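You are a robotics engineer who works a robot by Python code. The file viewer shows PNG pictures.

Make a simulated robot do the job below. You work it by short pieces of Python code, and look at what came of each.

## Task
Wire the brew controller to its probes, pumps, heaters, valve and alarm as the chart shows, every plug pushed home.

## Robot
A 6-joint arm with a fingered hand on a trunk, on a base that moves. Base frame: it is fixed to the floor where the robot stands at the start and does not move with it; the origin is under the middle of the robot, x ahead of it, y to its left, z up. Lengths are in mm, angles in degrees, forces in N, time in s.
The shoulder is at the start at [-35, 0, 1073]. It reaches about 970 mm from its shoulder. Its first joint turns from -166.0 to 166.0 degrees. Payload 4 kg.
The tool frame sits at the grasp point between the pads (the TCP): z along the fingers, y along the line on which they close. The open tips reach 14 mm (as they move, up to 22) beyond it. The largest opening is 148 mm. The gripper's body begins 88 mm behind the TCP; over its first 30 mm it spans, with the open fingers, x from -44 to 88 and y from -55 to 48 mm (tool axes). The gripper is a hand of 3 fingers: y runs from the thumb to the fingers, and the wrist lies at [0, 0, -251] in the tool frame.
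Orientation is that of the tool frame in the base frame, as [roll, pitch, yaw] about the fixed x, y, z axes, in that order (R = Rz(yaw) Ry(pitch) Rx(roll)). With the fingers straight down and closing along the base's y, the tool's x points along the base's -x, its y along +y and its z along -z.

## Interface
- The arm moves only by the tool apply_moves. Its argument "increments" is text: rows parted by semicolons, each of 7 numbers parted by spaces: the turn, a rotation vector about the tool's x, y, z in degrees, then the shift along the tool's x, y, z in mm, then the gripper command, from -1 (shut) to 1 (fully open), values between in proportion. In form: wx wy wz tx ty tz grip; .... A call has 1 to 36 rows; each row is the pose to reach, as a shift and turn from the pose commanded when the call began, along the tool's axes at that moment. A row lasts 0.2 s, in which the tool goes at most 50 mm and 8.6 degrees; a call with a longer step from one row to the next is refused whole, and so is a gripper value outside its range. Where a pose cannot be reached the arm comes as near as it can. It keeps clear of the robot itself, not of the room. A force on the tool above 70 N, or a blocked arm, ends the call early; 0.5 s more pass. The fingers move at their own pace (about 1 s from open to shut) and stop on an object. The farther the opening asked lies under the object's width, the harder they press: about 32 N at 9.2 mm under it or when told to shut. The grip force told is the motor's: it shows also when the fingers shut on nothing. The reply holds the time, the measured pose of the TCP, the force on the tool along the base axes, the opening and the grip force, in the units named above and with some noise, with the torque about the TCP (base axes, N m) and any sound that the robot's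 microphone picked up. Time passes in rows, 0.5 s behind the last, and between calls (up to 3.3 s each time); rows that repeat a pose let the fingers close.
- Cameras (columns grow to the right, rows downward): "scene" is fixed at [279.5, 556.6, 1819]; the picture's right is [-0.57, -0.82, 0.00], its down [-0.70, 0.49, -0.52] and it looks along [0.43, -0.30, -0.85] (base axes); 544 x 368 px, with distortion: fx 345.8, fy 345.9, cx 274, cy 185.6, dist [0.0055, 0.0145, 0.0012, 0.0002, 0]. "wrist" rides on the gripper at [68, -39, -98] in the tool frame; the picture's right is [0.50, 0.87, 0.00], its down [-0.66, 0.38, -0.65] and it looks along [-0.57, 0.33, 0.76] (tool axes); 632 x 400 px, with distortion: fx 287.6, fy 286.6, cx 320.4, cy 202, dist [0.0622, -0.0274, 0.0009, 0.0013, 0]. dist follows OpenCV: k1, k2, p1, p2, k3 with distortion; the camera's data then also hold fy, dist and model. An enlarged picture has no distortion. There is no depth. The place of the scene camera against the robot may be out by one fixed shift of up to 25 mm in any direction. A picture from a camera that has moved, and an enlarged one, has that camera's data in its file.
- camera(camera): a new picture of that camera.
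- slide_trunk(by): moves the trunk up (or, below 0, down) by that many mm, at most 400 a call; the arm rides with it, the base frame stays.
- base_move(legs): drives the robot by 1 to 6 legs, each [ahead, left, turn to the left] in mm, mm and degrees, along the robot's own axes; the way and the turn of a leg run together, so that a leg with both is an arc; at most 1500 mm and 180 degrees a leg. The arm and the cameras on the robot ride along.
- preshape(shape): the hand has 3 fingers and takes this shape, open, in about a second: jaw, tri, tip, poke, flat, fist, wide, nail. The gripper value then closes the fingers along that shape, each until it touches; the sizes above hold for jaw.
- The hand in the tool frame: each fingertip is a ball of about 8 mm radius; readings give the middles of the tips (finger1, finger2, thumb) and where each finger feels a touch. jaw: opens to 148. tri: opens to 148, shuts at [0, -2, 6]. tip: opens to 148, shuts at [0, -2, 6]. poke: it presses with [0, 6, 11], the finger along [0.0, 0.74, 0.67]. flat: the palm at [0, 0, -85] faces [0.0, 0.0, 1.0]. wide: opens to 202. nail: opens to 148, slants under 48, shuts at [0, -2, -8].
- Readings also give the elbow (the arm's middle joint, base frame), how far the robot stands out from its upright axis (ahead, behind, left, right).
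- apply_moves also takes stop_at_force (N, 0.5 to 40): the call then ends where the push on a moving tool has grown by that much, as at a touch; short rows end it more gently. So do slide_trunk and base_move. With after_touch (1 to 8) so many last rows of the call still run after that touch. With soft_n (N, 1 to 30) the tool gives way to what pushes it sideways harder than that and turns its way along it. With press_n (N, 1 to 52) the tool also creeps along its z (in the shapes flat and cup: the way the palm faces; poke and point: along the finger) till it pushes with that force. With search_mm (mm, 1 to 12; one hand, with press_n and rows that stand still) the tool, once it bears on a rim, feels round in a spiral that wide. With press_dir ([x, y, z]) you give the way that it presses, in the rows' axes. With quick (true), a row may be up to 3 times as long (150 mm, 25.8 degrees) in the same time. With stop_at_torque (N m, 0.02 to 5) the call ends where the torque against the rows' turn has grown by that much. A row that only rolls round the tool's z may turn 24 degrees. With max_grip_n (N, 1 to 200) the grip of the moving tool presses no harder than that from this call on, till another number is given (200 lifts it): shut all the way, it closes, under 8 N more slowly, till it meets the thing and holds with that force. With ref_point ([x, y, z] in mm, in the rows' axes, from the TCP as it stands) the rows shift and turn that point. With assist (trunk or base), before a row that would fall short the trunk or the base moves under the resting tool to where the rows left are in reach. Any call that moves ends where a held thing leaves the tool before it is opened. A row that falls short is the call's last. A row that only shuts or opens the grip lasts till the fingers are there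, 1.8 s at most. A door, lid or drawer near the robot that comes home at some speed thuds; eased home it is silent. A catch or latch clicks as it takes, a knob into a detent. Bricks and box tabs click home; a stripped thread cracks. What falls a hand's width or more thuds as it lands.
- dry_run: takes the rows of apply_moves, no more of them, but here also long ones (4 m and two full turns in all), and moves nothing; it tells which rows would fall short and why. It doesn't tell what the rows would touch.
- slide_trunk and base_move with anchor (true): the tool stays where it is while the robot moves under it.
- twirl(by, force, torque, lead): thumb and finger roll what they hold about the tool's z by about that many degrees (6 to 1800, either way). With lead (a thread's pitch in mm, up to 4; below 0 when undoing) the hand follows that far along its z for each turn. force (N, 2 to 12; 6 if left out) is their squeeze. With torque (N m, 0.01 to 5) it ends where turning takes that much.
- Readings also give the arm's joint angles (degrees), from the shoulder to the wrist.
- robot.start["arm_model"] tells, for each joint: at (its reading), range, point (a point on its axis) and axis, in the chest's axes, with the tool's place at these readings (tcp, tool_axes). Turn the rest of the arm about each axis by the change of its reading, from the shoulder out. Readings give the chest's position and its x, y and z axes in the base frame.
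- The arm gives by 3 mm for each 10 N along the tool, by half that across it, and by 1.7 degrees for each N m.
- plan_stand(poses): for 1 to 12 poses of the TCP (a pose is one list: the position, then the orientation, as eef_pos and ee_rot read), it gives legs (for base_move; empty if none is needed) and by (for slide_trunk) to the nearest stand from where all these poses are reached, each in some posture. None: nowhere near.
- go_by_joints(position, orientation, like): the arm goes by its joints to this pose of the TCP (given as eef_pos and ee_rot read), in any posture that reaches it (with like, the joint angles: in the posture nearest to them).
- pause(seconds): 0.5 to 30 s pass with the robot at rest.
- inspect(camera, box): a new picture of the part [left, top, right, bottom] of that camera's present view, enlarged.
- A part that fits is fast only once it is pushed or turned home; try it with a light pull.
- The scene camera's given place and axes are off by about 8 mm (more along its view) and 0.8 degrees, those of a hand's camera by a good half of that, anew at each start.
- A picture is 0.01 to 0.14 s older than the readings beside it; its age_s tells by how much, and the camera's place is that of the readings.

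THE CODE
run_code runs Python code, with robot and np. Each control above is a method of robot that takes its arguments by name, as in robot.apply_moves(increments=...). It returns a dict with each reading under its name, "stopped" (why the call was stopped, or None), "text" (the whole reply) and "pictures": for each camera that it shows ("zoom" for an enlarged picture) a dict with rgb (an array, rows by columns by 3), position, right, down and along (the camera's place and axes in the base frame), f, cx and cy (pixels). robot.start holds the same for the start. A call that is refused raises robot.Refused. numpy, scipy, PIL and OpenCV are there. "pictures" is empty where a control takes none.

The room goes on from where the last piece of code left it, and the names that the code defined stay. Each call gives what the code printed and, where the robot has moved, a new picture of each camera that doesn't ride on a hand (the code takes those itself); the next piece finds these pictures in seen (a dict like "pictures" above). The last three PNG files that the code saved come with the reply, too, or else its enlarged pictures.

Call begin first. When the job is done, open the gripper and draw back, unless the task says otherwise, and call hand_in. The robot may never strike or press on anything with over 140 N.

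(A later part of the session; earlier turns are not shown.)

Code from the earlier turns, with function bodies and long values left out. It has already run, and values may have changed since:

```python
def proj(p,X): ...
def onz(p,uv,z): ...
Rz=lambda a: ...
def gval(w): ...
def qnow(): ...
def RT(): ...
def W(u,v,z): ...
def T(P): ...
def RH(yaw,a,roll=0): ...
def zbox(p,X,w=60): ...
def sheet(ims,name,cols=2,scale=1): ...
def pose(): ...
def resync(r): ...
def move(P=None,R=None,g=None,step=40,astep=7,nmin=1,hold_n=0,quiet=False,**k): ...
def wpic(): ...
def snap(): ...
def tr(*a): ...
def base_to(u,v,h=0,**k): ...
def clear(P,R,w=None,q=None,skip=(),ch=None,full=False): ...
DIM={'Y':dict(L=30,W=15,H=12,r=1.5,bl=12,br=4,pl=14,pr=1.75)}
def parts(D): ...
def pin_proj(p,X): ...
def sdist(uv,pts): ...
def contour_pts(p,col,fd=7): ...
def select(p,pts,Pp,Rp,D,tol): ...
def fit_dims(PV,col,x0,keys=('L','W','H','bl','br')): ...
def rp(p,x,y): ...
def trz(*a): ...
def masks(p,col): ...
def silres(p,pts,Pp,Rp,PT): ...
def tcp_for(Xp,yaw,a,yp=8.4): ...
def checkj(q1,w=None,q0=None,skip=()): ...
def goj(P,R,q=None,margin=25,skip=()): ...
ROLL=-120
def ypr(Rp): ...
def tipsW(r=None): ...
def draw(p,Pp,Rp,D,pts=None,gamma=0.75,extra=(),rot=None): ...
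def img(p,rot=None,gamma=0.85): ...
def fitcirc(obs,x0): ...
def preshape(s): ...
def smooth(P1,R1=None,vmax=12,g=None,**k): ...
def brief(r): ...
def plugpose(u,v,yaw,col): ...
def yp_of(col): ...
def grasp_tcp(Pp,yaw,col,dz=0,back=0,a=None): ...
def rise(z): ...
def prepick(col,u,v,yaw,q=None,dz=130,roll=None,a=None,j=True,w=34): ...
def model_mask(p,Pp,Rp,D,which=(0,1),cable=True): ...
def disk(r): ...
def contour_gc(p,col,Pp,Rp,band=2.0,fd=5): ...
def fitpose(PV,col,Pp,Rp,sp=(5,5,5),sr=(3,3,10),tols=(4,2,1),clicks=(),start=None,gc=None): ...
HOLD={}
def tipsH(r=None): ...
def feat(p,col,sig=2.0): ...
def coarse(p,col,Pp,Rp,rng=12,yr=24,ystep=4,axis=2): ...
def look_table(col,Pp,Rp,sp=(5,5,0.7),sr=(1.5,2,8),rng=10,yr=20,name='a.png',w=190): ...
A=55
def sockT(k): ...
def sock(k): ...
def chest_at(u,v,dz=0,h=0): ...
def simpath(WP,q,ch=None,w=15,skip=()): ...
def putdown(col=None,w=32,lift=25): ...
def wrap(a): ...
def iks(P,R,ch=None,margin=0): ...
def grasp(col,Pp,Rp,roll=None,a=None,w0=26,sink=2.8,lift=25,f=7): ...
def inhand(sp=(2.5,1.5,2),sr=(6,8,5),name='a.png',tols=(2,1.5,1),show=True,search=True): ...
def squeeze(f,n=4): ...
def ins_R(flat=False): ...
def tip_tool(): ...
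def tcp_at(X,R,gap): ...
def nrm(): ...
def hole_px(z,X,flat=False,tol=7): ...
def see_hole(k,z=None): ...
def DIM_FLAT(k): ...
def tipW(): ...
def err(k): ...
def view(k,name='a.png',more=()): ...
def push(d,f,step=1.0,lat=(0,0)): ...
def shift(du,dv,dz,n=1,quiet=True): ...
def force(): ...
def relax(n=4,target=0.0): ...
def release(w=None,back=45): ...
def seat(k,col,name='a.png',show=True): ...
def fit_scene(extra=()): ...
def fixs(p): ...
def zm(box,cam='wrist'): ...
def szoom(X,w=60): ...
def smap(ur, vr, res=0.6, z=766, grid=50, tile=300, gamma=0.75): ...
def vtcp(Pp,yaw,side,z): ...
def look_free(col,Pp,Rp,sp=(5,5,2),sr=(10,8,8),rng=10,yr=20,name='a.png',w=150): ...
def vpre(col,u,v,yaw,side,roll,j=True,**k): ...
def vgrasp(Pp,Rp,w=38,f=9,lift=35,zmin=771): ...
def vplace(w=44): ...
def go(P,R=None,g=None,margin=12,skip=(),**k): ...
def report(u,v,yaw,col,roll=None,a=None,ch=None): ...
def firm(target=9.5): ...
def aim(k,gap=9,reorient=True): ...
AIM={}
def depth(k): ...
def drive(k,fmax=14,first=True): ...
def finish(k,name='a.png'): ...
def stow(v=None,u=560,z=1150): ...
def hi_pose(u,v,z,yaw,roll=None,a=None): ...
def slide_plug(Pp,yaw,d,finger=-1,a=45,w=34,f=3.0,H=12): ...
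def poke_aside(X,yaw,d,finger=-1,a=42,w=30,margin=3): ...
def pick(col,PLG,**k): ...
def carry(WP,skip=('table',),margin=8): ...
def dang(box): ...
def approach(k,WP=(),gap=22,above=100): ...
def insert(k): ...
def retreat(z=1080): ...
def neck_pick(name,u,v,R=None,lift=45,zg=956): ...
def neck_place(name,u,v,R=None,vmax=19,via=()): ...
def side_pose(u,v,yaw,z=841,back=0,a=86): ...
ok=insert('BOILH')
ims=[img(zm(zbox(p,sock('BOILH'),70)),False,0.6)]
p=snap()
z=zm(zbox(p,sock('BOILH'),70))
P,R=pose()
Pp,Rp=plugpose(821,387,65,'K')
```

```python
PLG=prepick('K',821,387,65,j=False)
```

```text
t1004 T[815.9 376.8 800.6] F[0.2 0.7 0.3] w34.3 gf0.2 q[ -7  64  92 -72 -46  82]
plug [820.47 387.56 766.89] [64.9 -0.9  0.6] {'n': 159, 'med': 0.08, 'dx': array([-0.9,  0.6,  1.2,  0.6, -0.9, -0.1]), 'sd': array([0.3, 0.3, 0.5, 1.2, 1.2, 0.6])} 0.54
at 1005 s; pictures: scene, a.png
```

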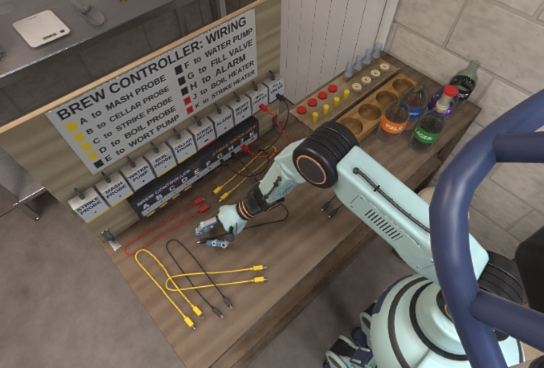

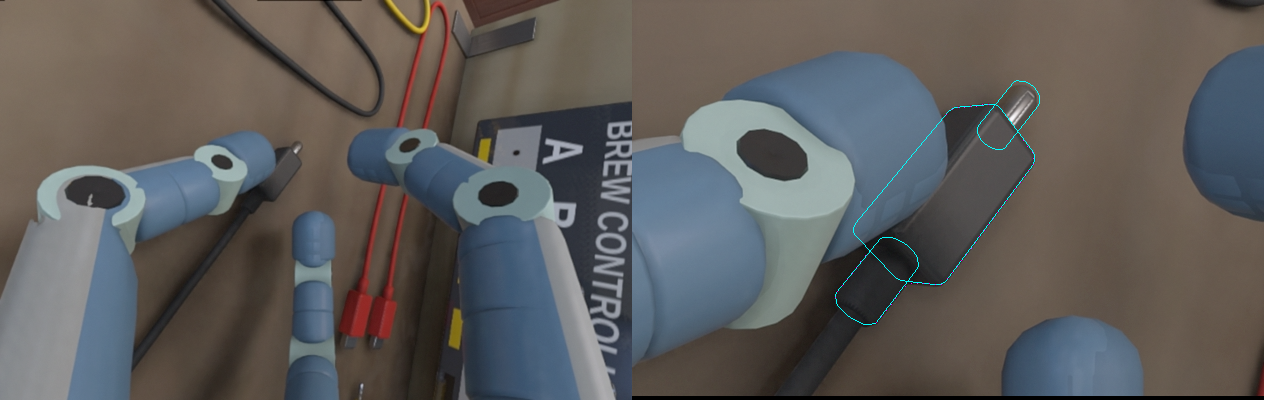

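```python
pick('K',PLG)
approach('ALARM',[(W(800,320,920),RH(50,A,ROLL)),(W(790,170,1040),RH(20,A,ROLL)),(W(850,110,1030),RH(5,A,ROLL))],above=15)
```

```text
t1008 T[817.  381.  779.8] F[ 0.1 -0.1 -0.1] w24.7 gf0.1 q[ -8  67  89 -71 -46  82] | touch: [-, -, [-5.3, -22.9, 14.7]] | stopped in row 7: force
touch 0.7 above expected
t1009 T[817.5 380.8 777.2] F[-0.4 -0.5  1.7] w16.4 gf6.1 q[ -8  68  89 -71 -46  82] | touch: [-, [-8.6, 3.1, 3.8], [-3.7, -9.0, 4.4]]
t1010 T[818.2 380.9 801.9] F[-0.6  0.6 -0.6] w16.2 gf7.1 q[ -8  64  91 -72 -46  83] | touch: [-, [-8.2, 3.5, 4.1], [-3.9, -9.1, 5.3]]
[[  4.25  -0.11   4.85]
 [  0.3  -12.77  -6.71]
 [ -0.54  12.15  -8.61]]
in hand: centre [ 5.31  0.65 -9.79] ypr [-0.3  0.3  0. ] {'n': 86, 'med': 0.03, 'dx': array([-1. ,  0.6, -1.1, -0.6,  1.3, -0.3]), 'sd': array([0.4, 0.5, 0.9, 2.9, 2.2, 1.4])}
firm max 10 t1012 T[818.2 380.9 801.7] F[-0.2  0.1 -0.3] w15.3 gf10.0 q[ -8  64  91 -72 -46  83] | touch: [-, [-8.0, 2.9, 3.8], [-2.4, -8.5, 4.9]]
[[0.3, 0.2, 2.6], [0.3, -12.8, -6.7], [-0.5, 12.1, -8.6]]
in hand: centre [  5.68   0.62 -10.02] ypr [ 0.1  0.4 -1.5] {'n': 87, 'med': 0.04, 'dx': array([ 0.4, -0. , -0.2, -1.5,  0.1,  0.4]), 'sd': array([0.5, 0.6, 1. , 3. , 2.4, 1.5])}
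{'q': [[-5, 44, 113, -58, -43, 79], [4, 21, 129, -37, -33, 79], [4, 27, 120, -18, -27, 71], [-1, 39, 103, 3, -23, 58], [-1, 42, 100, 2, -23, 58]], 'worst': (28.3, 'panel'), 'm5': 23, 'dq': 7, 'err': 0.0}
t1019 T[944.5 136.3 975.9] F[ 0.7  0.3 -0.1] w13.4 gf9.8 q[ -1  42 100   3 -23  58] | touch: [-, [-8.7, 2.0, 5.2], [-2.5, -9.1, 4.3]]
in hand: centre [  6.33   0.18 -11.37] ypr [-0.4 -5.  -3.8] {'n': 91, 'med': 0.05, 'dx': array([ 0.7, -0.4, -1.4, -2.3, -5.4, -0.8]), 'sd': array([0.5, 0.4, 0.7, 2.8, 3. , 1.4])}
hole ALARM [ 0.   -0.34 -0.17] area 22.5
at 1020 s; pictures: scene, a.png, b.png
```

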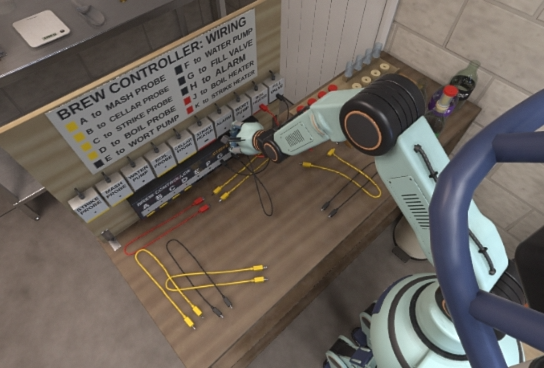

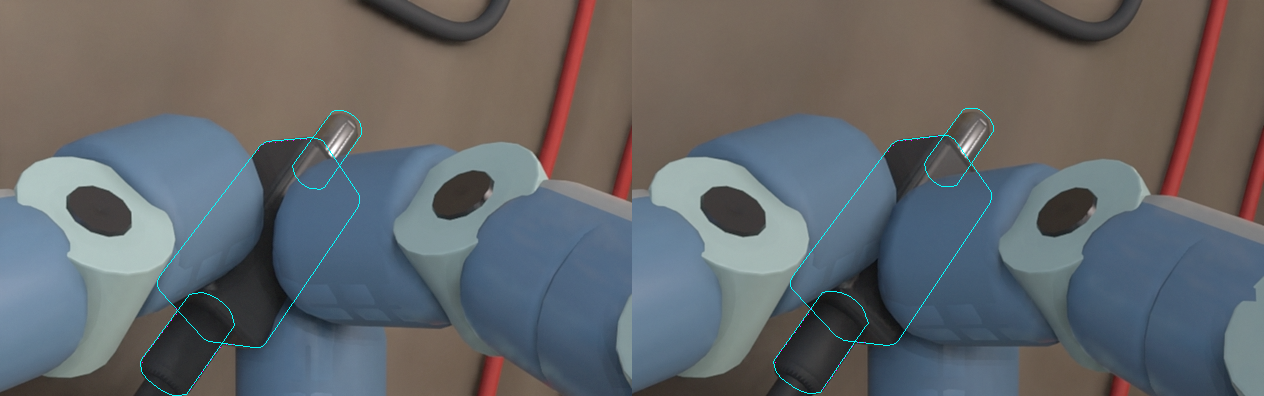

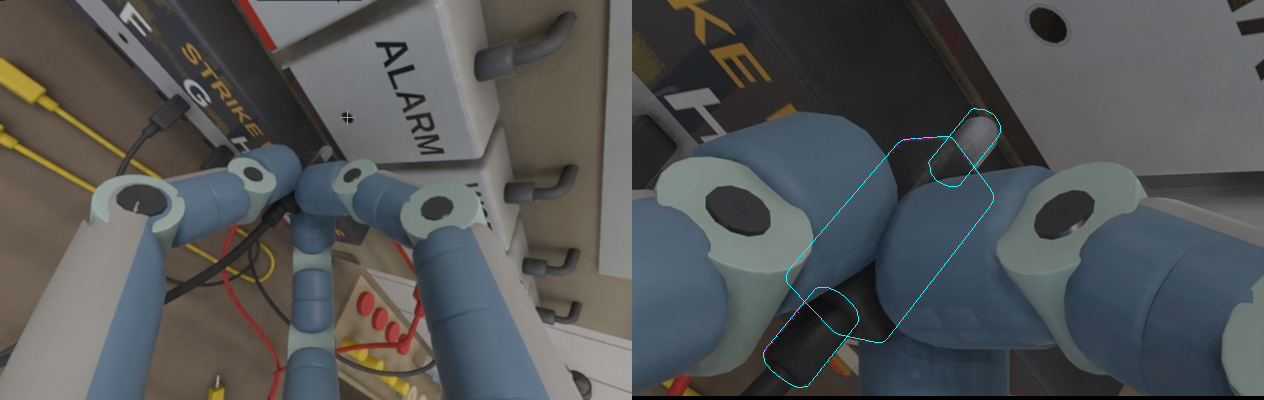

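```python
ok=insert('ALARM'); print(ok)
```

```text
in hand: centre [  6.46   0.12 -11.34] ypr [-0.7 -5.3 -2.6] {'n': 81, 'med': 0.06, 'dx': array([ 0.1, -0.1,  0. ,  1.2, -0.2, -0.3]), 'sd': array([0.2, 0.2, 0.5, 2.1, 1.5, 0.7])}
hole ALARM [ 0.   -0.28 -0.42] area 18.1
aim err [ 8.57 -0.34 -0.43]
t1025 T[967.5 137.5 978.3] F[-0.8  0.2 -0.8] w13.5 gf10.1 q[ -1  44  92   1 -10  60] | touch: [-, [-8.9, 3.2, 5.0], [-3.5, -8.9, 5.4]] | stopped in row 12: force
touch d1.5 ; d2.0 F2.2/0.2/0.4 ; d3.1 F5.4/0.2/0.5 ; d3.5 F6.7/0.7/0.5 ; d5.1 F8.1/0.3/1.4 ; d5.8 F10.0/1.1/1.2 ; d7.3 F11.7/0.4/1.7 ; d10.7 F8.6/0.4/1.1 : snap ; d11.9 F9.9/0.7/0.9 ; d13.2 F10.9/0.5/1.0 ; d13.7 F11.0/1.1/-0.2 ; d16.4 F13.0/0.6/0.1
pull [ 1.5 -0.9  0.1] depth 13.4
t1044 T[ 948.   138.3 1006. ] F[ 0.2 -0.5  0.5] w31.8 gf0.2 q[ -1  38  97   1 -10  59]
seat gap -0.1 [1.  0.7 2.6] {'n': 240, 'med': 0.1, 'dx': array([0.1, 1.1, 0.3, 2.6, 0.7, 0.7]), 'sd': array([0.4, 0.3, 0.5, 1.5, 1. , 0.5])}
True
at 1045 s; pictures: scene, a.png
```

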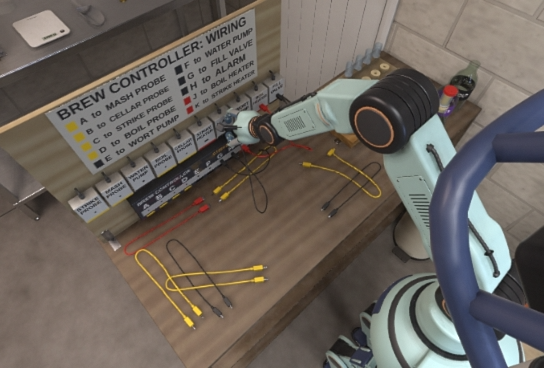

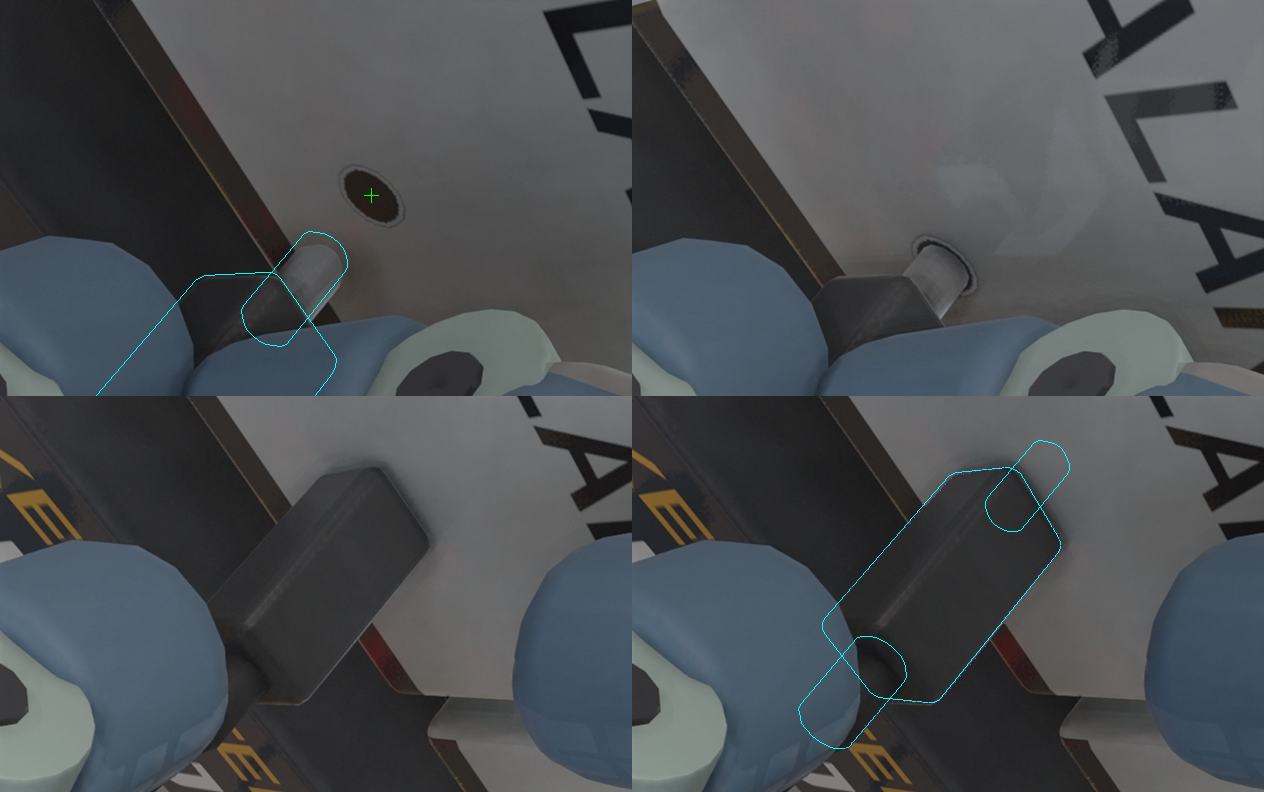

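```python
def drive(k,fmax=14,first=True):
    pl=DIM[HOLD['col']]['pl']; snap_=False; log=[]; after=0
    if first:
        r=push(7+pl-3,2.5); log.append('touch d%.1f'%depth(k)); AIM['touch']=view(k,None)[0]; snap_='snap' in r['text']
    for i in range(14):
        after+=snap_
        r=shift(1.8,0,0,n=2); f=force(); d=depth(k); snap_|=('heard' in r['text']); log.append('d%.1f F%.1f/%.1f/%.1f%s'%(d,-f[0],f[1],f[2],' '+r['text'].split('heard')[1].split('\n')[0] if 'heard' in r['text'] else ''))
        if r['stopped']: log.append(str(r['stopped'])); break
        if not snap_ and d<1.5+0.12*(-f[0]) and -f[0]>5.5: log.append('BLOCKED'); break
        if snap_ and (-f[0]>11.5 or after>=2): break
        if -f[0]>fmax: break
        if np.hypot(f[1],f[2])>2 and d>2: shift(0,*np.clip(f[1:]*0.25,-1,1),n=0)
    print(' ; '.join(log)); return snap_
retreat(); P,R=pose(); go(W(760,130,1120),R,quiet=True); stow()
smap((540,1010),(-280,640),0.6).save('a.png')
img(szoom(W(900,200,850),200),False).save('b.png')
```

```text
goj [50. 19. 90.  4. 68.  9.] (181.6, 'lager') t1049 T[ 560.8 -252.7 1151.1] F[ 0.2 -0.4  0.1] w30.8 gf0.0 q[50 19 90  4 68  9]
at 1049 s; pictures: scene, a.png, b.png
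```

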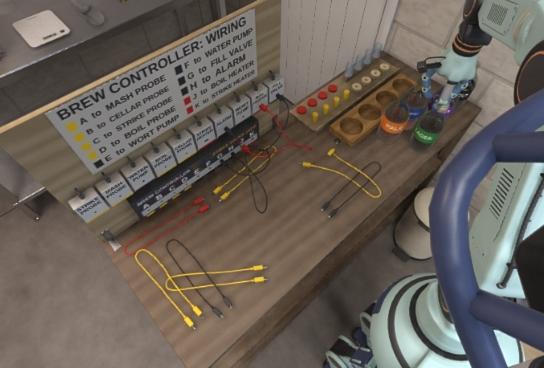

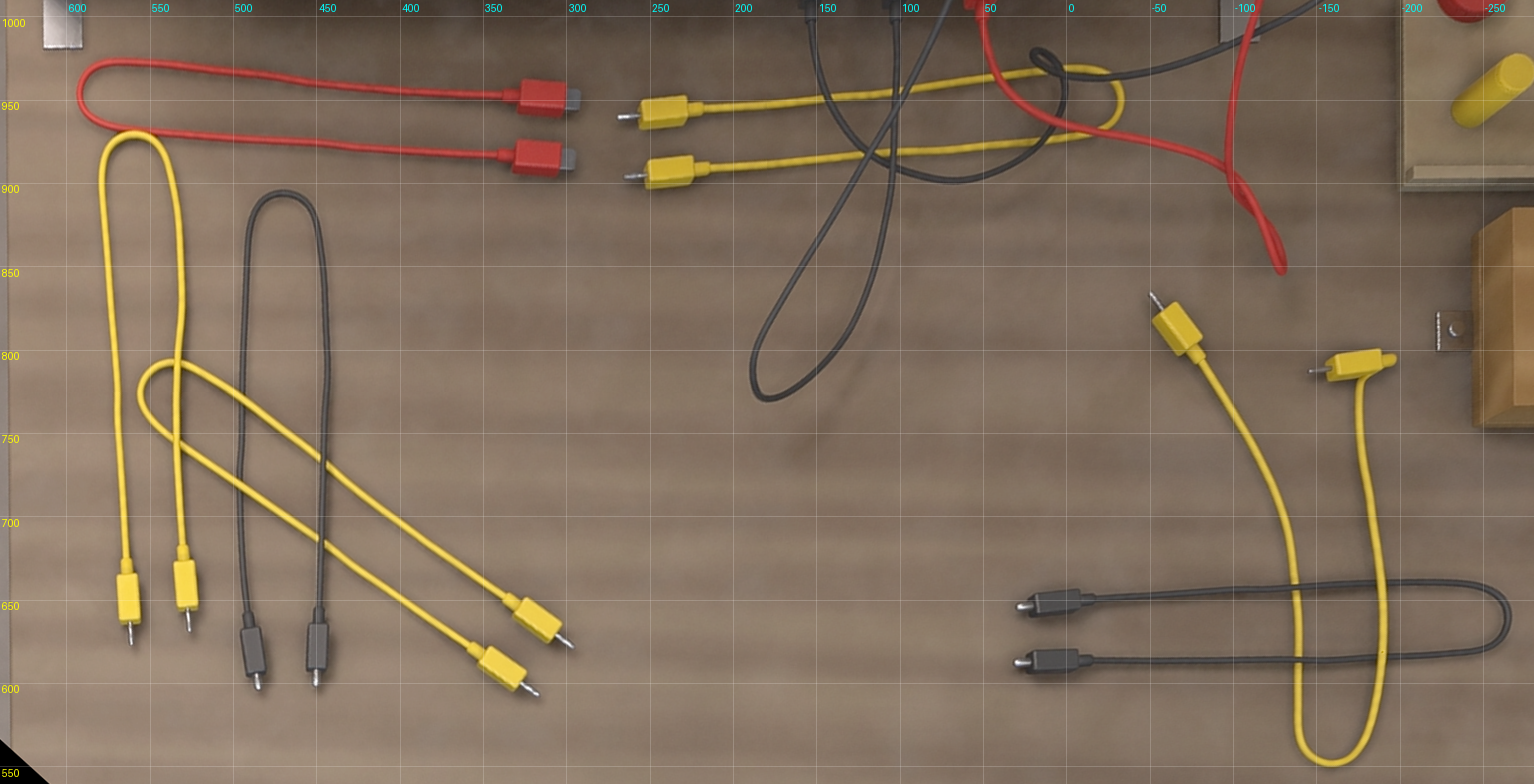

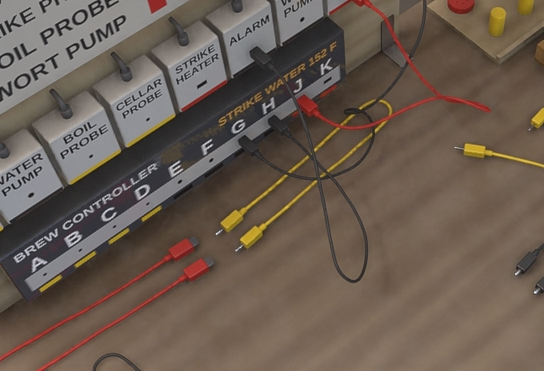

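```python
base_to(230,330)
Pp,Rp=plugpose(917,317,-93,'R'); R=RH(-183,0,0)
for z in (900,812,772):
    P=vtcp(Pp,-93,-1,z)
    for q in iks(P,R): print(z,q.round(),clear(P,R,50,q,full=True))
move(g=gval(50),hold_n=1,quiet=True)
P=W(820,340,930); goj(P,R,[q for q in iks(P,R) if q[4]>0][0])
go(W(870,320,850),R,quiet=True)
go(vtcp(Pp,-93,-1,812),R,margin=3,step=15); HOLD.update(side=-1,vroll=0,col='R')
PLG=look_free('R',Pp,Rp)
img(szoom(W(930,320,900),130),False).save('c.png')
```

```text
base [232.5 330.4   0.1] None t1052 T[ 558.8  -49.  1149.9] F[-0.3  0.6  0.7] w30.8 gf0.1 q[50 19 90  4 68  9]
900 [ 1. 67. 39.  0. 69.  2.] {'panel': 25, 'board': 29}
812 [ 1. 77. 34.  0. 65.  2.] {'table': 38, 'panel': 6, 'board': 29}
772 [ 1. 83. 27.  0. 65.  2.] {'table': -2, 'panel': 1, 'board': 29}
goj [-1. 45. 79. -0. 51.  4.] (127.1, 'panel') t1055 T[820.6 341.7 930.4] F[0.3 0.1 0. ] w51.5 gf0.1 q[-1 45 79  0 51  4]
t1058 T[918.8 315.8 811.7] F[ 0.8 -0.2  1. ] w51.5 gf0.0 q[ 1 76 35  0 64  2]
plug [914.36 318.98 767.55] [-94.7   0.3  -0.3] {'n': 348, 'med': 0.03, 'dx': array([-1. , -0.4,  2. , -0.3,  0.3,  0.3]), 'sd': array([0.2, 0.1, 0.5, 0.8, 1.6, 0.4])} 0.85
at 1058 s; pictures: scene, a.png, c.png
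```

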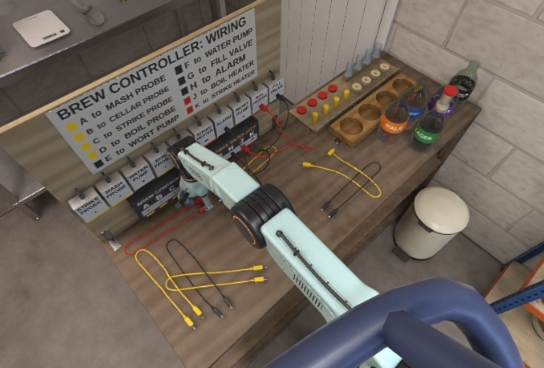

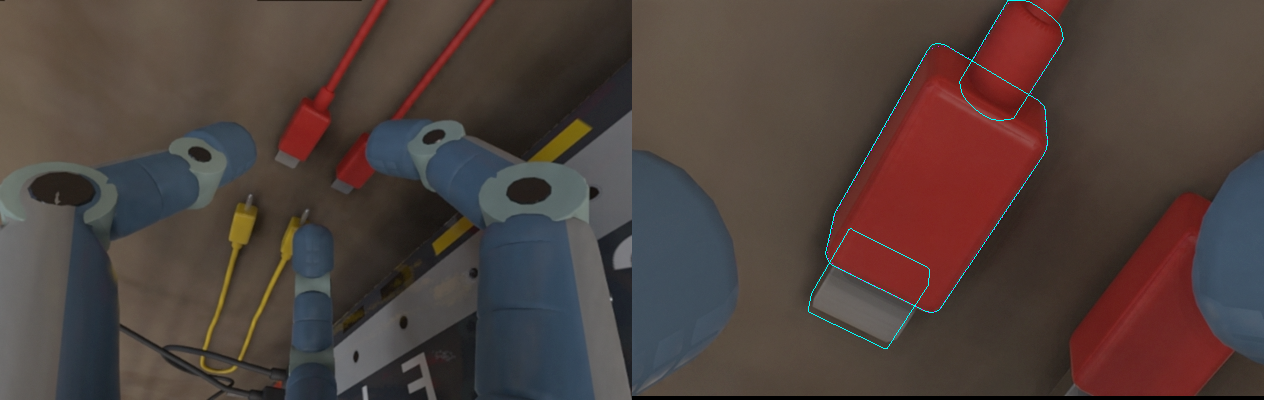

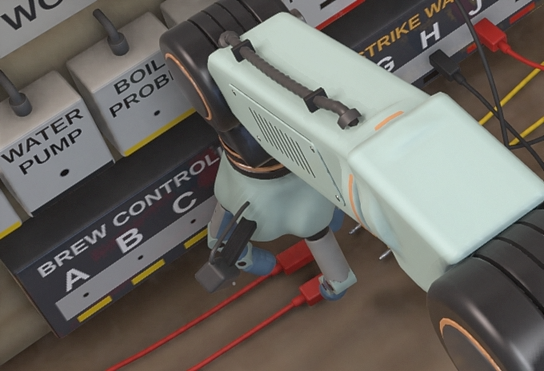

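```python
Pp,Rp=PLG; Pp=onz(wpic(),proj(wpic(),Pp)[0],765.6); print(T(Pp))
r=vgrasp(Pp+W(-1.5,0,0),Rp,w=48,lift=18)
p=snap(); sheet([img(p,False),img(zm([222,110,412,230]),False)],'a.png')
```

```text
[914.7  318.04 765.6 ]
t1062 T[919.8 318.7 774.1] F[0.2 0.1 0.3] w46.6 gf0.0 q[ 1 81 30  0 63  4] | stopped in row 10: force
t1064 T[920.1 319.8 776.3] F[-0.1 -0.   0.4] w25.5 gf6.2 q[ 1 81 30  0 63  4] | touch: [[11.2, 3.4, 3.8], [-10.1, 1.0, 4.4], [-1.1, -13.6, 5.3]]
t1065 T[919.7 316.  794.2] F[-0.2  0.6 -0.5] w26.0 gf6.2 q[ 1 79 33  0 63  4] | touch: [[11.7, 2.0, 4.3], [-11.5, 1.3, 4.1], [-0.7, -13.9, 4.9]]
at 1066 s; pictures: scene, a.png
```

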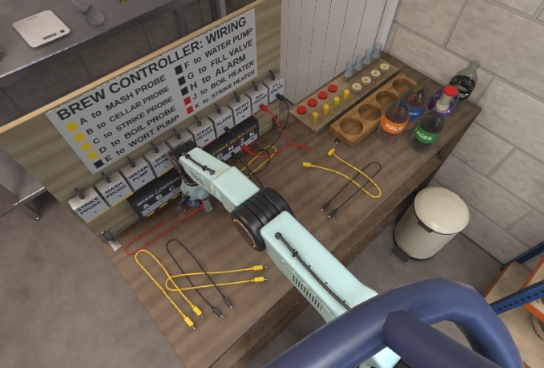

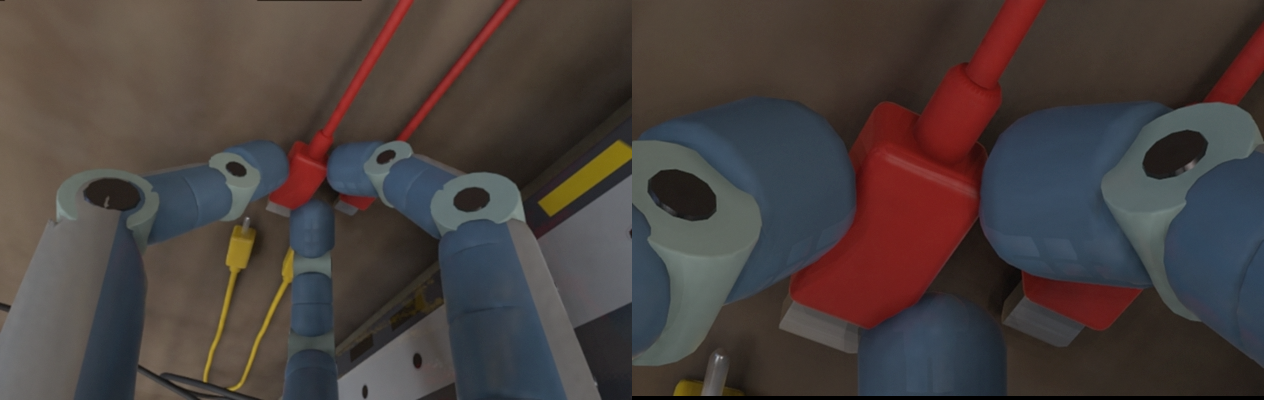

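```python
P,R=pose(); move(W(830,292,797),RH(-178,0,0),step=12,quiet=True)
vplace(w=52)
P,R=pose(); Pp=P+R@HOLD['p']; Pp[2]=765.6; Rp=R@HOLD['R']
PLG=look_free('R',Pp,Rp,sp=(5,5,0.7))
u,v,_=T(PLG[0]); yaw=ypr(PLG[1])[0]; report(u,v,yaw,'R')
smap((700,1010),(150,640),0.5).save('b.png')
```

```text
t1071 T[829.6 290.7 775.3] F[ 0.8  0.3 -0.2] w26.5 gf7.8 q[ 4 63 72  0 40 -5] | touch: [[12.0, 2.2, 4.0], [-13.2, 2.7, 8.8], [0.6, -14.1, 4.0]] | stopped in row 13: force
plug [823.48 291.46 766.06] [-112.5   -0.2    1.6] {'n': 314, 'med': 0.04, 'dx': array([-0.2, -0.1,  0.5,  1.9,  0.1, -0.3]), 'sd': array([0.1, 0.1, 0.4, 1.1, 1.5, 0.5])} 0.86
150 [ -14.   79.   27.  136. -105.    9.] {'panel': 21, 'board': 40}
150 [ -14.   79.   27.  -44.  105. -171.] {'panel': 21, 'board': 40}
at 1074 s; pictures: scene, a.png, b.png
```

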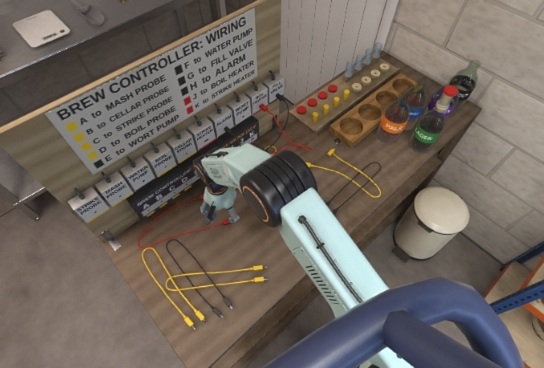

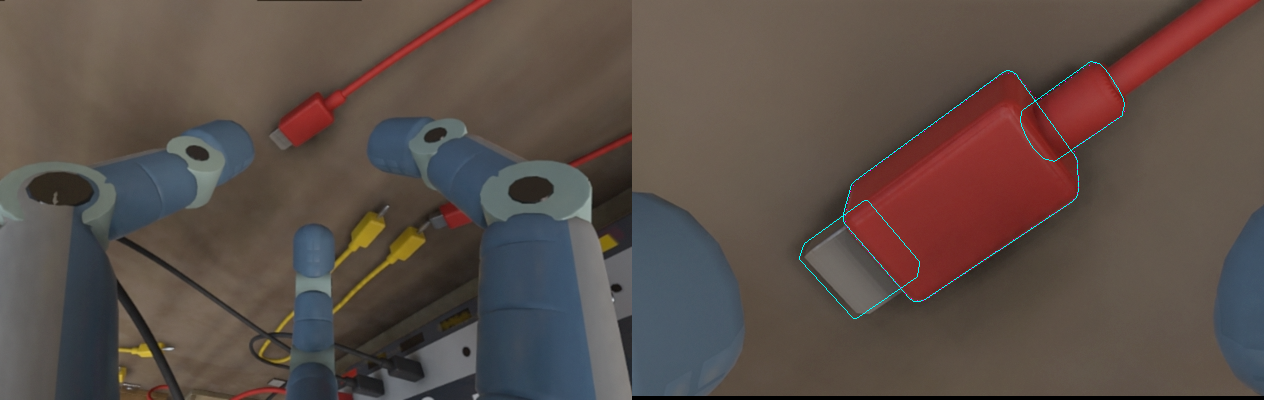

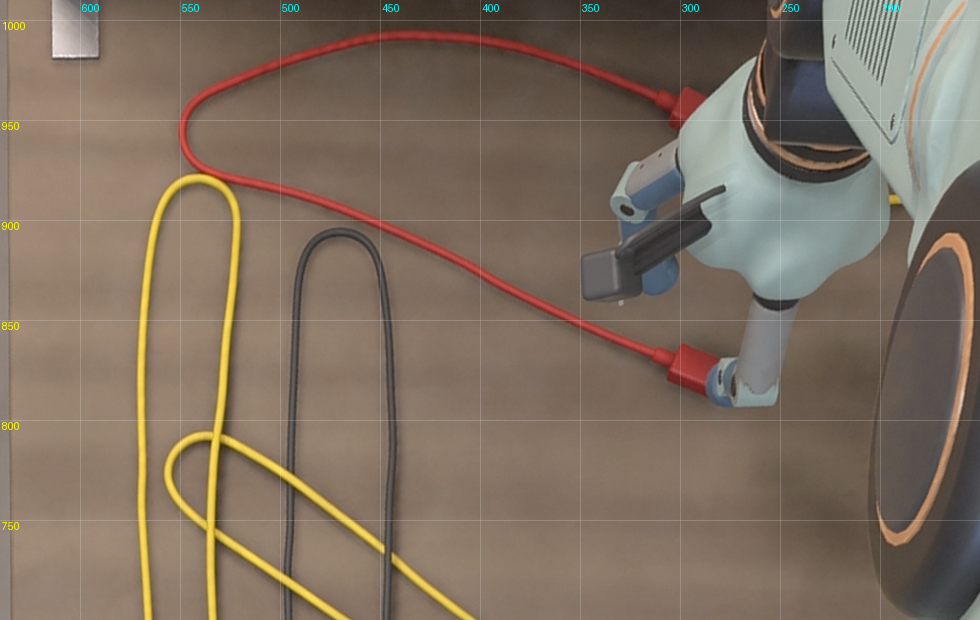

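```python
for v0 in (330,400,480):
    for yw in (-104,-108):
        print('base v',v0,'yaw',yw); report(823.5,291.5,yw,'R',ch=chest_at(232,v0))
```

```text
base v 330 yaw -104
150 [-15.  70.  47. 133. -93.  12.] {'panel': 50}
150 [ -15.   70.   47.  -47.   93. -168.] {'panel': 50}
0 [-14.  92.  26. 133. -91.  12.] {'panel': 47}
0 [ -14.   92.   26.  -47.   91. -168.] {'panel': 47}
base v 330 yaw -108
150 [-15.  74.  39. 135. -98.  11.] {'panel': 36, 'board': 57}
150 [ -15.   74.   39.  -45.   98. -169.] {'panel': 36, 'board': 57}
base v 400 yaw -104
150 [-10.  67.  54. 130. -86.  12.] {'panel': 50}
150 [ -10.   67.   54.  -50.   86. -168.] {'panel': 50}
0 [ -8.  86.  38. 129. -83.  14.] {'panel': 47}
0 [  -8.   86.   38.  -50.   83. -166.] {'panel': 47}
base v 400 yaw -108
150 [ -9.  70.  47. 132. -91.  11.] {'panel': 36, 'board': 57}
150 [  -9.   70.   47.  -48.   91. -169.] {'panel': 36, 'board': 57}
0 [ -8.  92.  27. 132. -89.  11.] {'panel': 33}
0 [  -8.   92.   27.  -48.   89. -169.] {'panel': 33}
base v 480 yaw -104
150 [ -3.  65.  58. 127. -81.  10.] {'panel': 50}
150 [  -3.   65.   58.  -53.   81. -170.] {'panel': 50}
0 [ -1.  85.  42. 126. -77.  13.] {'panel': 47}
0 [  -1.   85.   42.  -54.   77. -167.] {'panel': 47}
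base v 480 yaw -108
150 [ -2.  68.  51. 129. -85.   9.] {'panel': 36, 'board': 57}
150 [  -2.   68.   51.  -51.   85. -171.] {'panel': 36, 'board': 57}
0 [ -1.  89.  33. 129. -83.  10.] {'panel': 33}
0 [  -1.   89.   33.  -51.   83. -170.] {'panel': 33}
at 1074 s; pictures: none, as the robot has not moved
```

```python
go(W(760,350,960),pose()[1],g=gval(34),quiet=True)
base_to(231,420)
hi_pose(740,350,980,-85)
PLG=prepick('R',823.5,291.5,-106,j=False,dz=90)
```

```text
base [227.  419.6  -0.2] None t1078 T[759.4 435.4 959.3] F[-0.3  0.3 -0.5] w33.4 gf0.1 q[-2 35 94 -1 46  1]
goj [-15.  42.  99. 118. -68.  24.] (37.4, 'panel') t1082 T[739.3 349.6 979.9] F[0.4 0.5 0.4] w33.4 gf0.0 q[-15  42  99 118 -68  24]
t1084 T[827.7 305.9 801.3] F[-0.4  0.8  0.1] w33.4 gf0.1 q[ -7  85  37 130 -85  13]
plug [822.15 290.71 765.62] [-111.6   -1.    -0.3] {'n': 169, 'med': 0.06, 'dx': array([ 0. ,  0. ,  0.1, -0.3, -1. ,  0.4]), 'sd': array([0.3, 0.3, 0.5, 1.1, 1.1, 0.6])} 0.69
at 1084 s; pictures: scene, a.png
```

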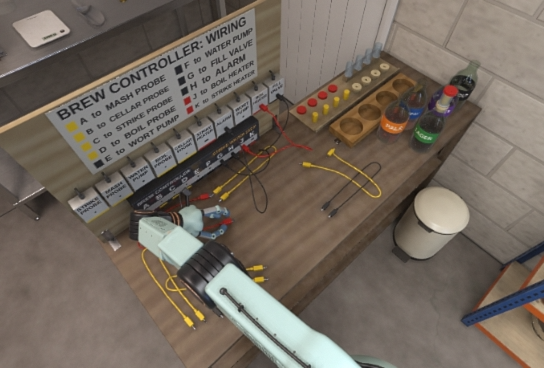

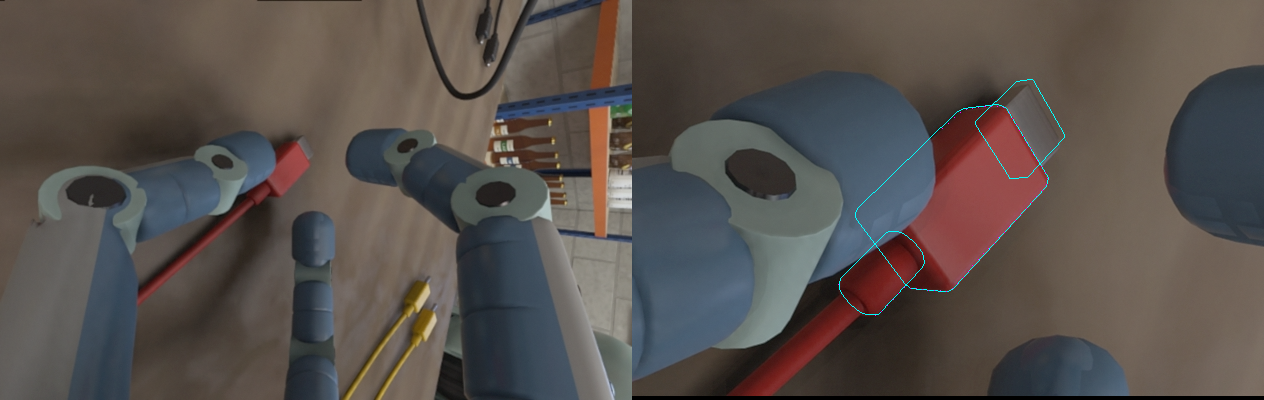

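```python
Pp,Rp=PLG
pick('R',(Pp,RT()@Rz(-107.5)))
WP=[(W(810,320,900),RH(-95,A,ROLL)),(W(800,400,1100),RH(-60,A,ROLL)),(W(810,390,1290),RH(-50,A,ROLL)),(W(810,370,1365),RH(-50,A,ROLL))]
print(simpath(WP,qnow(),skip=('table',)))
```

```text
t1087 T[823.5 297.3 780.6] F[-0.7 -0.4  0.6] w30.5 gf0.0 q[ -6  89  32 131 -86  12] | touch: [-, -, [-5.8, -24.7, 14.5]] | stopped in row 6: force
touch 0.6 above expected
t1089 T[824.4 296.  779.2] F[-0.   0.4  0. ] w21.7 gf6.2 q[ -6  90  31 131 -86  12] | touch: [-, [-9.3, 2.8, 4.3], [-3.1, -12.0, 4.1]]
t1090 T[825.8 297.1 803.4] F[ 0.4 -0.1 -0.4] w18.3 gf7.2 q[ -6  85  37 131 -85  13] | touch: [-, [-9.2, 3.2, 5.6], [-3.0, -11.5, 5.3]]
[[  5.07  -0.45   5.5 ]
 [  1.29 -13.33  -6.87]
 [ -1.29  14.88  -9.87]]
in hand: centre [  7.38  -0.47 -13.37] ypr [-0.4 -1.2 -4.1] {'n': 117, 'med': 0.08, 'dx': array([ 1.7, -0.2, -2.5, -4.1, -1.2, -0.4]), 'sd': array([0.3, 0.3, 0.5, 2.2, 2.1, 1.1])}
firm max 10 t1092 T[825.9 297.2 803.3] F[ 0.2 -0.2  0. ] w17.0 gf10.3 q[ -6  85  37 131 -85  13] | touch: [-, [-8.6, 2.6, 5.3], [-1.7, -11.4, 4.8]]
[[0.2, -0.1, 2.6], [1.3, -13.3, -6.9], [-0.4, 14.1, -9.7]]
in hand: centre [  7.72  -0.77 -13.22] ypr [ 0.3 -2.1 -5.4] {'n': 128, 'med': 0.07, 'dx': array([ 0.3, -0.3,  0.1, -1.3, -1. ,  0.7]), 'sd': array([0.3, 0.3, 0.5, 2.1, 2. , 1. ])}
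{'q': [[-10, 62, 71, 124, -74, 17], [-19, 28, 102, 109, -60, 5], [-17, 11, 93, 119, -61, -27], [-14, 9, 83, 124, -65, -39]], 'worst': (50.7, 'panel'), 'm5': 60, 'dq': 12, 'err': 0.0}
at 1092 s; pictures: scene, a.png
```

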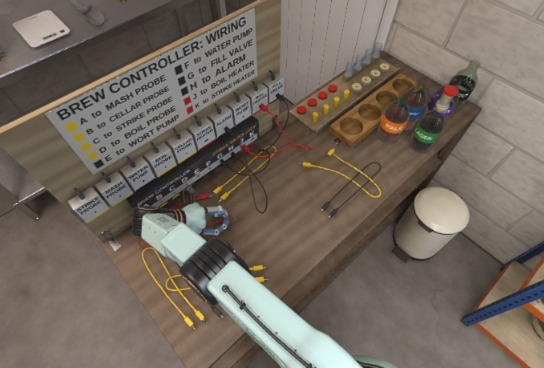

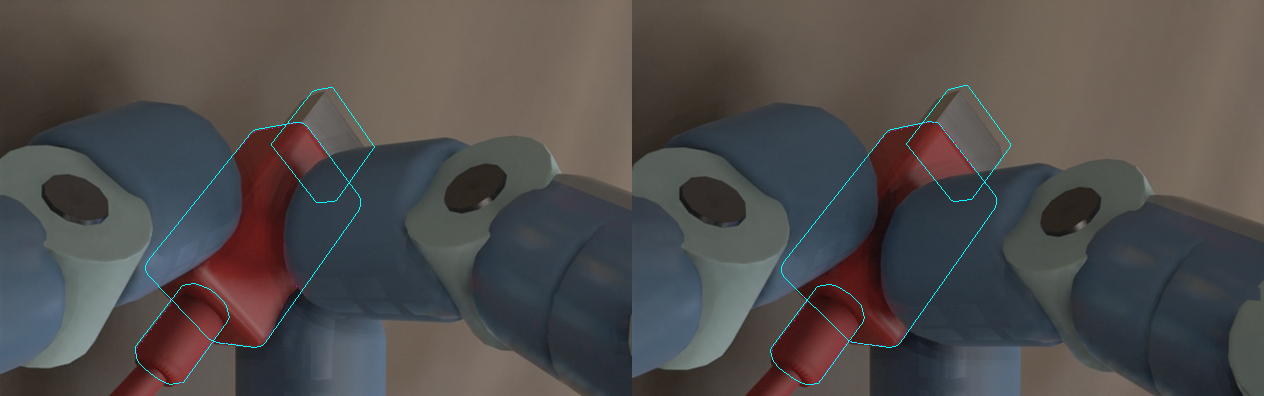

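```python
carry(WP[:3])
ims=[img(szoom(W(850,380,900),200),False)]
carry(WP[3:]); hold=robot.pause(seconds=1.0); resync(hold)
ims.append(img(szoom(W(850,380,900),200),False)); ims.append(img(wpic(),False)); sheet(ims,'a.png')
```

```text
{'q': [[-10, 62, 71, 124, -74, 17], [-19, 28, 102, 109, -60, 5], [-17, 11, 93, 119, -61, -27]], 'worst': (50.7, 'panel'), 'm5': 60, 'dq': 12, 'err': 0.0}
t1098 T[ 810.6  388.8 1291.2] F[-0.2 -0.7 -0.4] w16.2 gf10.1 q[-16  12  92 119 -61 -27] | touch: [-, [-9.2, 2.6, 5.0], [-1.9, -12.4, 5.5]]
{'q': [[-14, 9, 83, 124, -65, -39]], 'worst': (171.8, 'board'), 'm5': 62, 'dq': 4, 'err': 0.0}
t1100 T[ 811.  373. 1364.] F[-0.5  0.8 -0.3] w16.2 gf10.1 q[-15   9  83 124 -65 -38] | touch: [-, [-9.1, 2.9, 5.7], [-2.3, -12.4, 4.7]]
at 1101 s; pictures: scene, a.png
```

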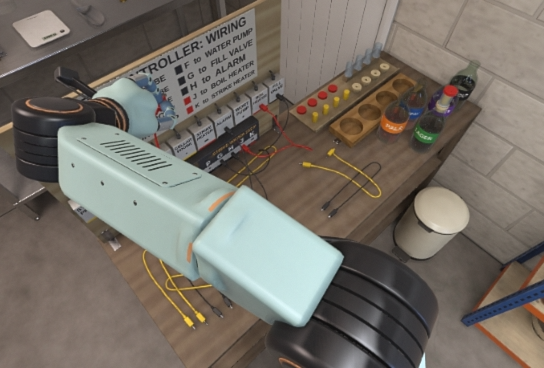

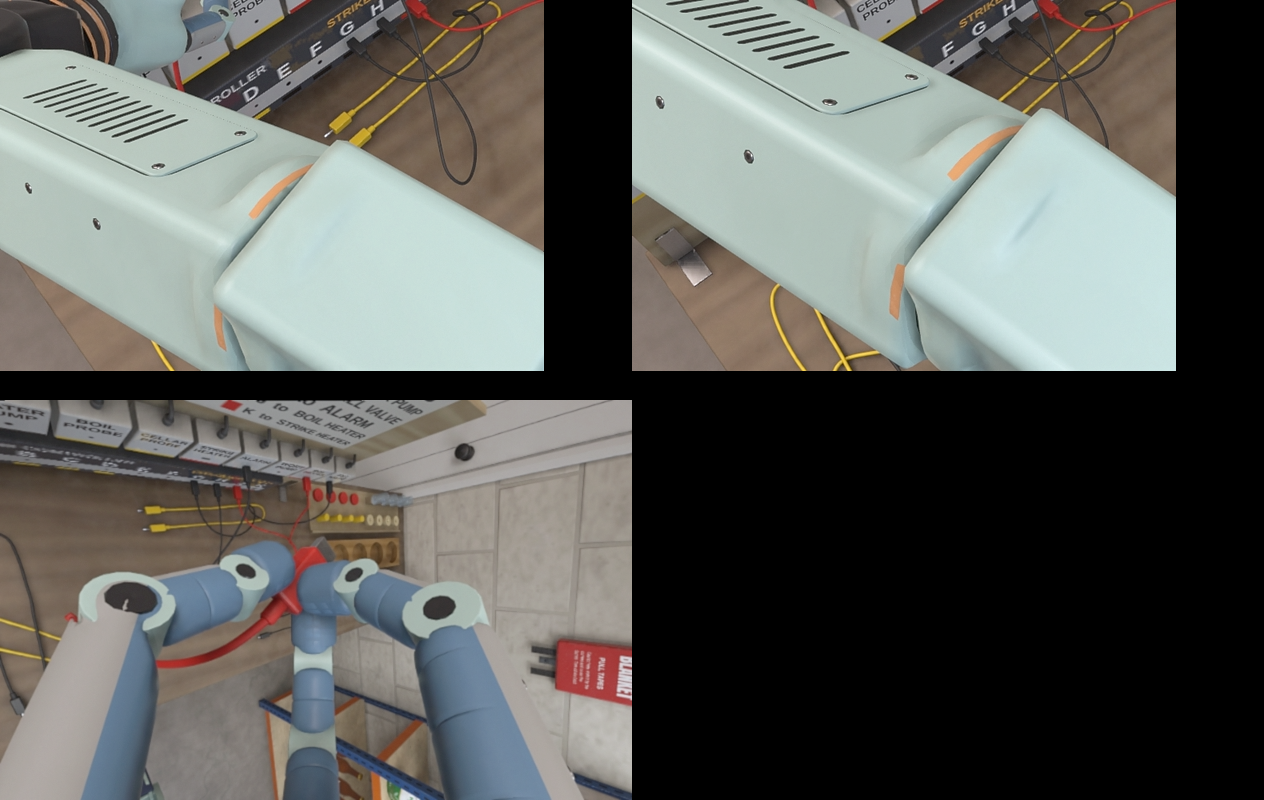

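```python
R=RH(-50,A,ROLL)
smooth(W(735,340,1365),R,vmax=15)
base_to(231,330)
resync(robot.pause(seconds=1.5))
t=T(pose()[0]); print(t)
print(simpath([(W(730,245,1345),R),(W(725,80,1265),R)],qnow()))
smooth(W(730,245,1345),R,vmax=12)
go(W(725,80,1265),R,step=15)
smap((540,1010),(-100,640),0.7).save('a.png'); img(wpic(),False).save('b.png')
```

```text
t1107 T[ 734.2  337.6 1365.3] F[-0.   0.8 -0.3] w16.8 gf10.1 q[-12  -3  99 124 -62 -38] | touch: [-, [-9.8, 1.8, 5.3], [-2.9, -12.4, 4.7]]
base [227.5 325.3   0.4] None t1108 T[ 738.7  244.6 1364.4] F[-1.9  0.4 -0.2] w17.1 gf9.9 q[-12  -3  99 124 -62 -38] | touch: [-, [-9.1, 3.5, 4.9], [-2.3, -12.1, 5.8]]
[ 739.98  246.59 1365.8 ]
{'q': [[-12, -4, 104, 122, -60, -34], [14, -2, 114, 115, -31, -35]], 'worst': (254.4, 'board'), 'm5': 31, 'dq': 5, 'err': 0.0}
t1112 T[ 730.5  245.6 1345.3] F[-0.7  0.6 -0.3] w17.1 gf9.8 q[-12  -4 103 122 -60 -34] | touch: [-, [-9.2, 2.8, 5.0], [-2.4, -11.3, 4.1]]
t1115 T[ 724.6   78.6 1264.6] F[-0.6  0.2 -0.1] w17.1 gf9.6 q[ 15  -2 114 114 -31 -34] | touch: [-, [-8.9, 2.3, 5.1], [-2.2, -10.9, 4.4]]
at 1117 s; pictures: scene, a.png, b.png
```

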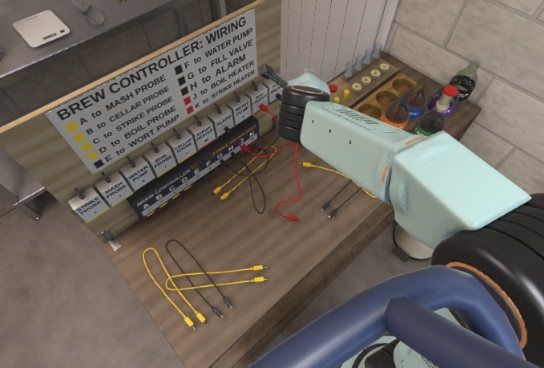

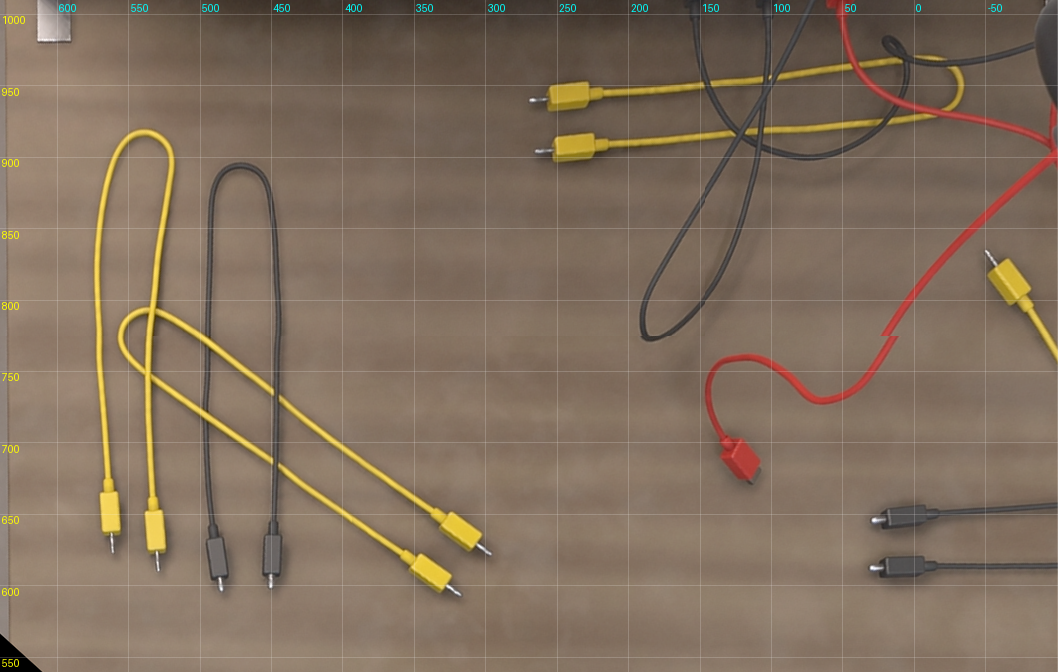

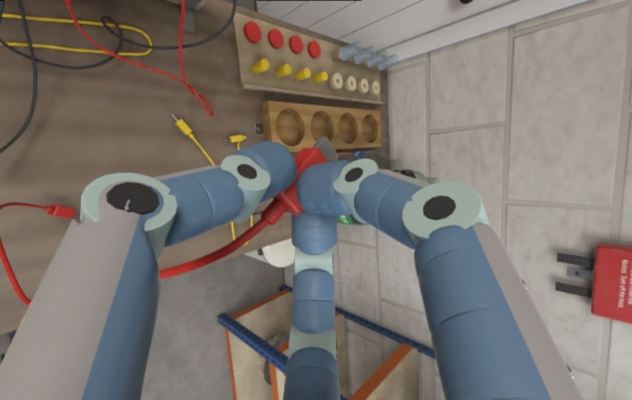

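```python
carry([(W(770,50,1110),RH(-45,A,ROLL))])
base_to(231,150,anchor=True)
WP=[(W(800,40,1020),RH(-10,A,ROLL))]
carry(WP)
base_to(231,50,anchor=True)
im=inhand(show=False)
sheet([im,img(wpic(),False),img(szoom(W(880,30,850),160),False)],'a.png')
```

```text
{'q': [[18, 17, 118, 62, -24, 18]], 'worst': (215.6, 'panel'), 'm5': 23, 'dq': 10, 'err': 0.0}
t1119 T[ 771.3   52.3 1110.4] F[-0.3 -0.1 -1.4] w16.1 gf10.1 q[ 18  17 118  62 -24  17] | touch: [-, [-9.5, 4.1, 4.9], [-1.7, -12.1, 5.5]]
base [232.4 150.8  -0.4] None t1123 T[ 770.5   52.4 1109.7] F[0.2 0.7 0.1] w16.2 gf9.9 q[ -7  15 122  86 -40  11] | touch: [-, [-8.8, 3.0, 5.4], [-2.3, -10.3, 4.4]]
{'q': [[11, 24, 128, -3, -33, 63]], 'worst': (172.2, 'panel'), 'm5': 30, 'dq': 17, 'err': 0.0}
t1125 T[ 799.1   38.8 1019.3] F[0.  1.1 0.9] w16.2 gf9.7 q[ 11  24 128  -3 -33  62] | touch: [-, [-9.9, 2.9, 5.3], [-2.1, -10.3, 4.8]]
base [231.5  53.9   0.1] None t1128 T[ 799.5   39.4 1019.7] F[ 0.1 -0.2 -0.3] w16.2 gf10.3 q[ -4  24 130  20 -34  50] | touch: [-, [-9.5, 2.9, 5.3], [-2.2, -10.7, 5.4]]
in hand: centre [  7.78   0.44 -10.96] ypr [  1.  -10.3  -0.9] {'n': 115, 'med': 0.07, 'dx': array([ 0.1,  1. ,  2.4,  4.6, -8.2,  0.2]), 'sd': array([0.4, 0.3, 0.6, 2.9, 2.6, 0.9])}
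at 1129 s; pictures: scene, a.png
```

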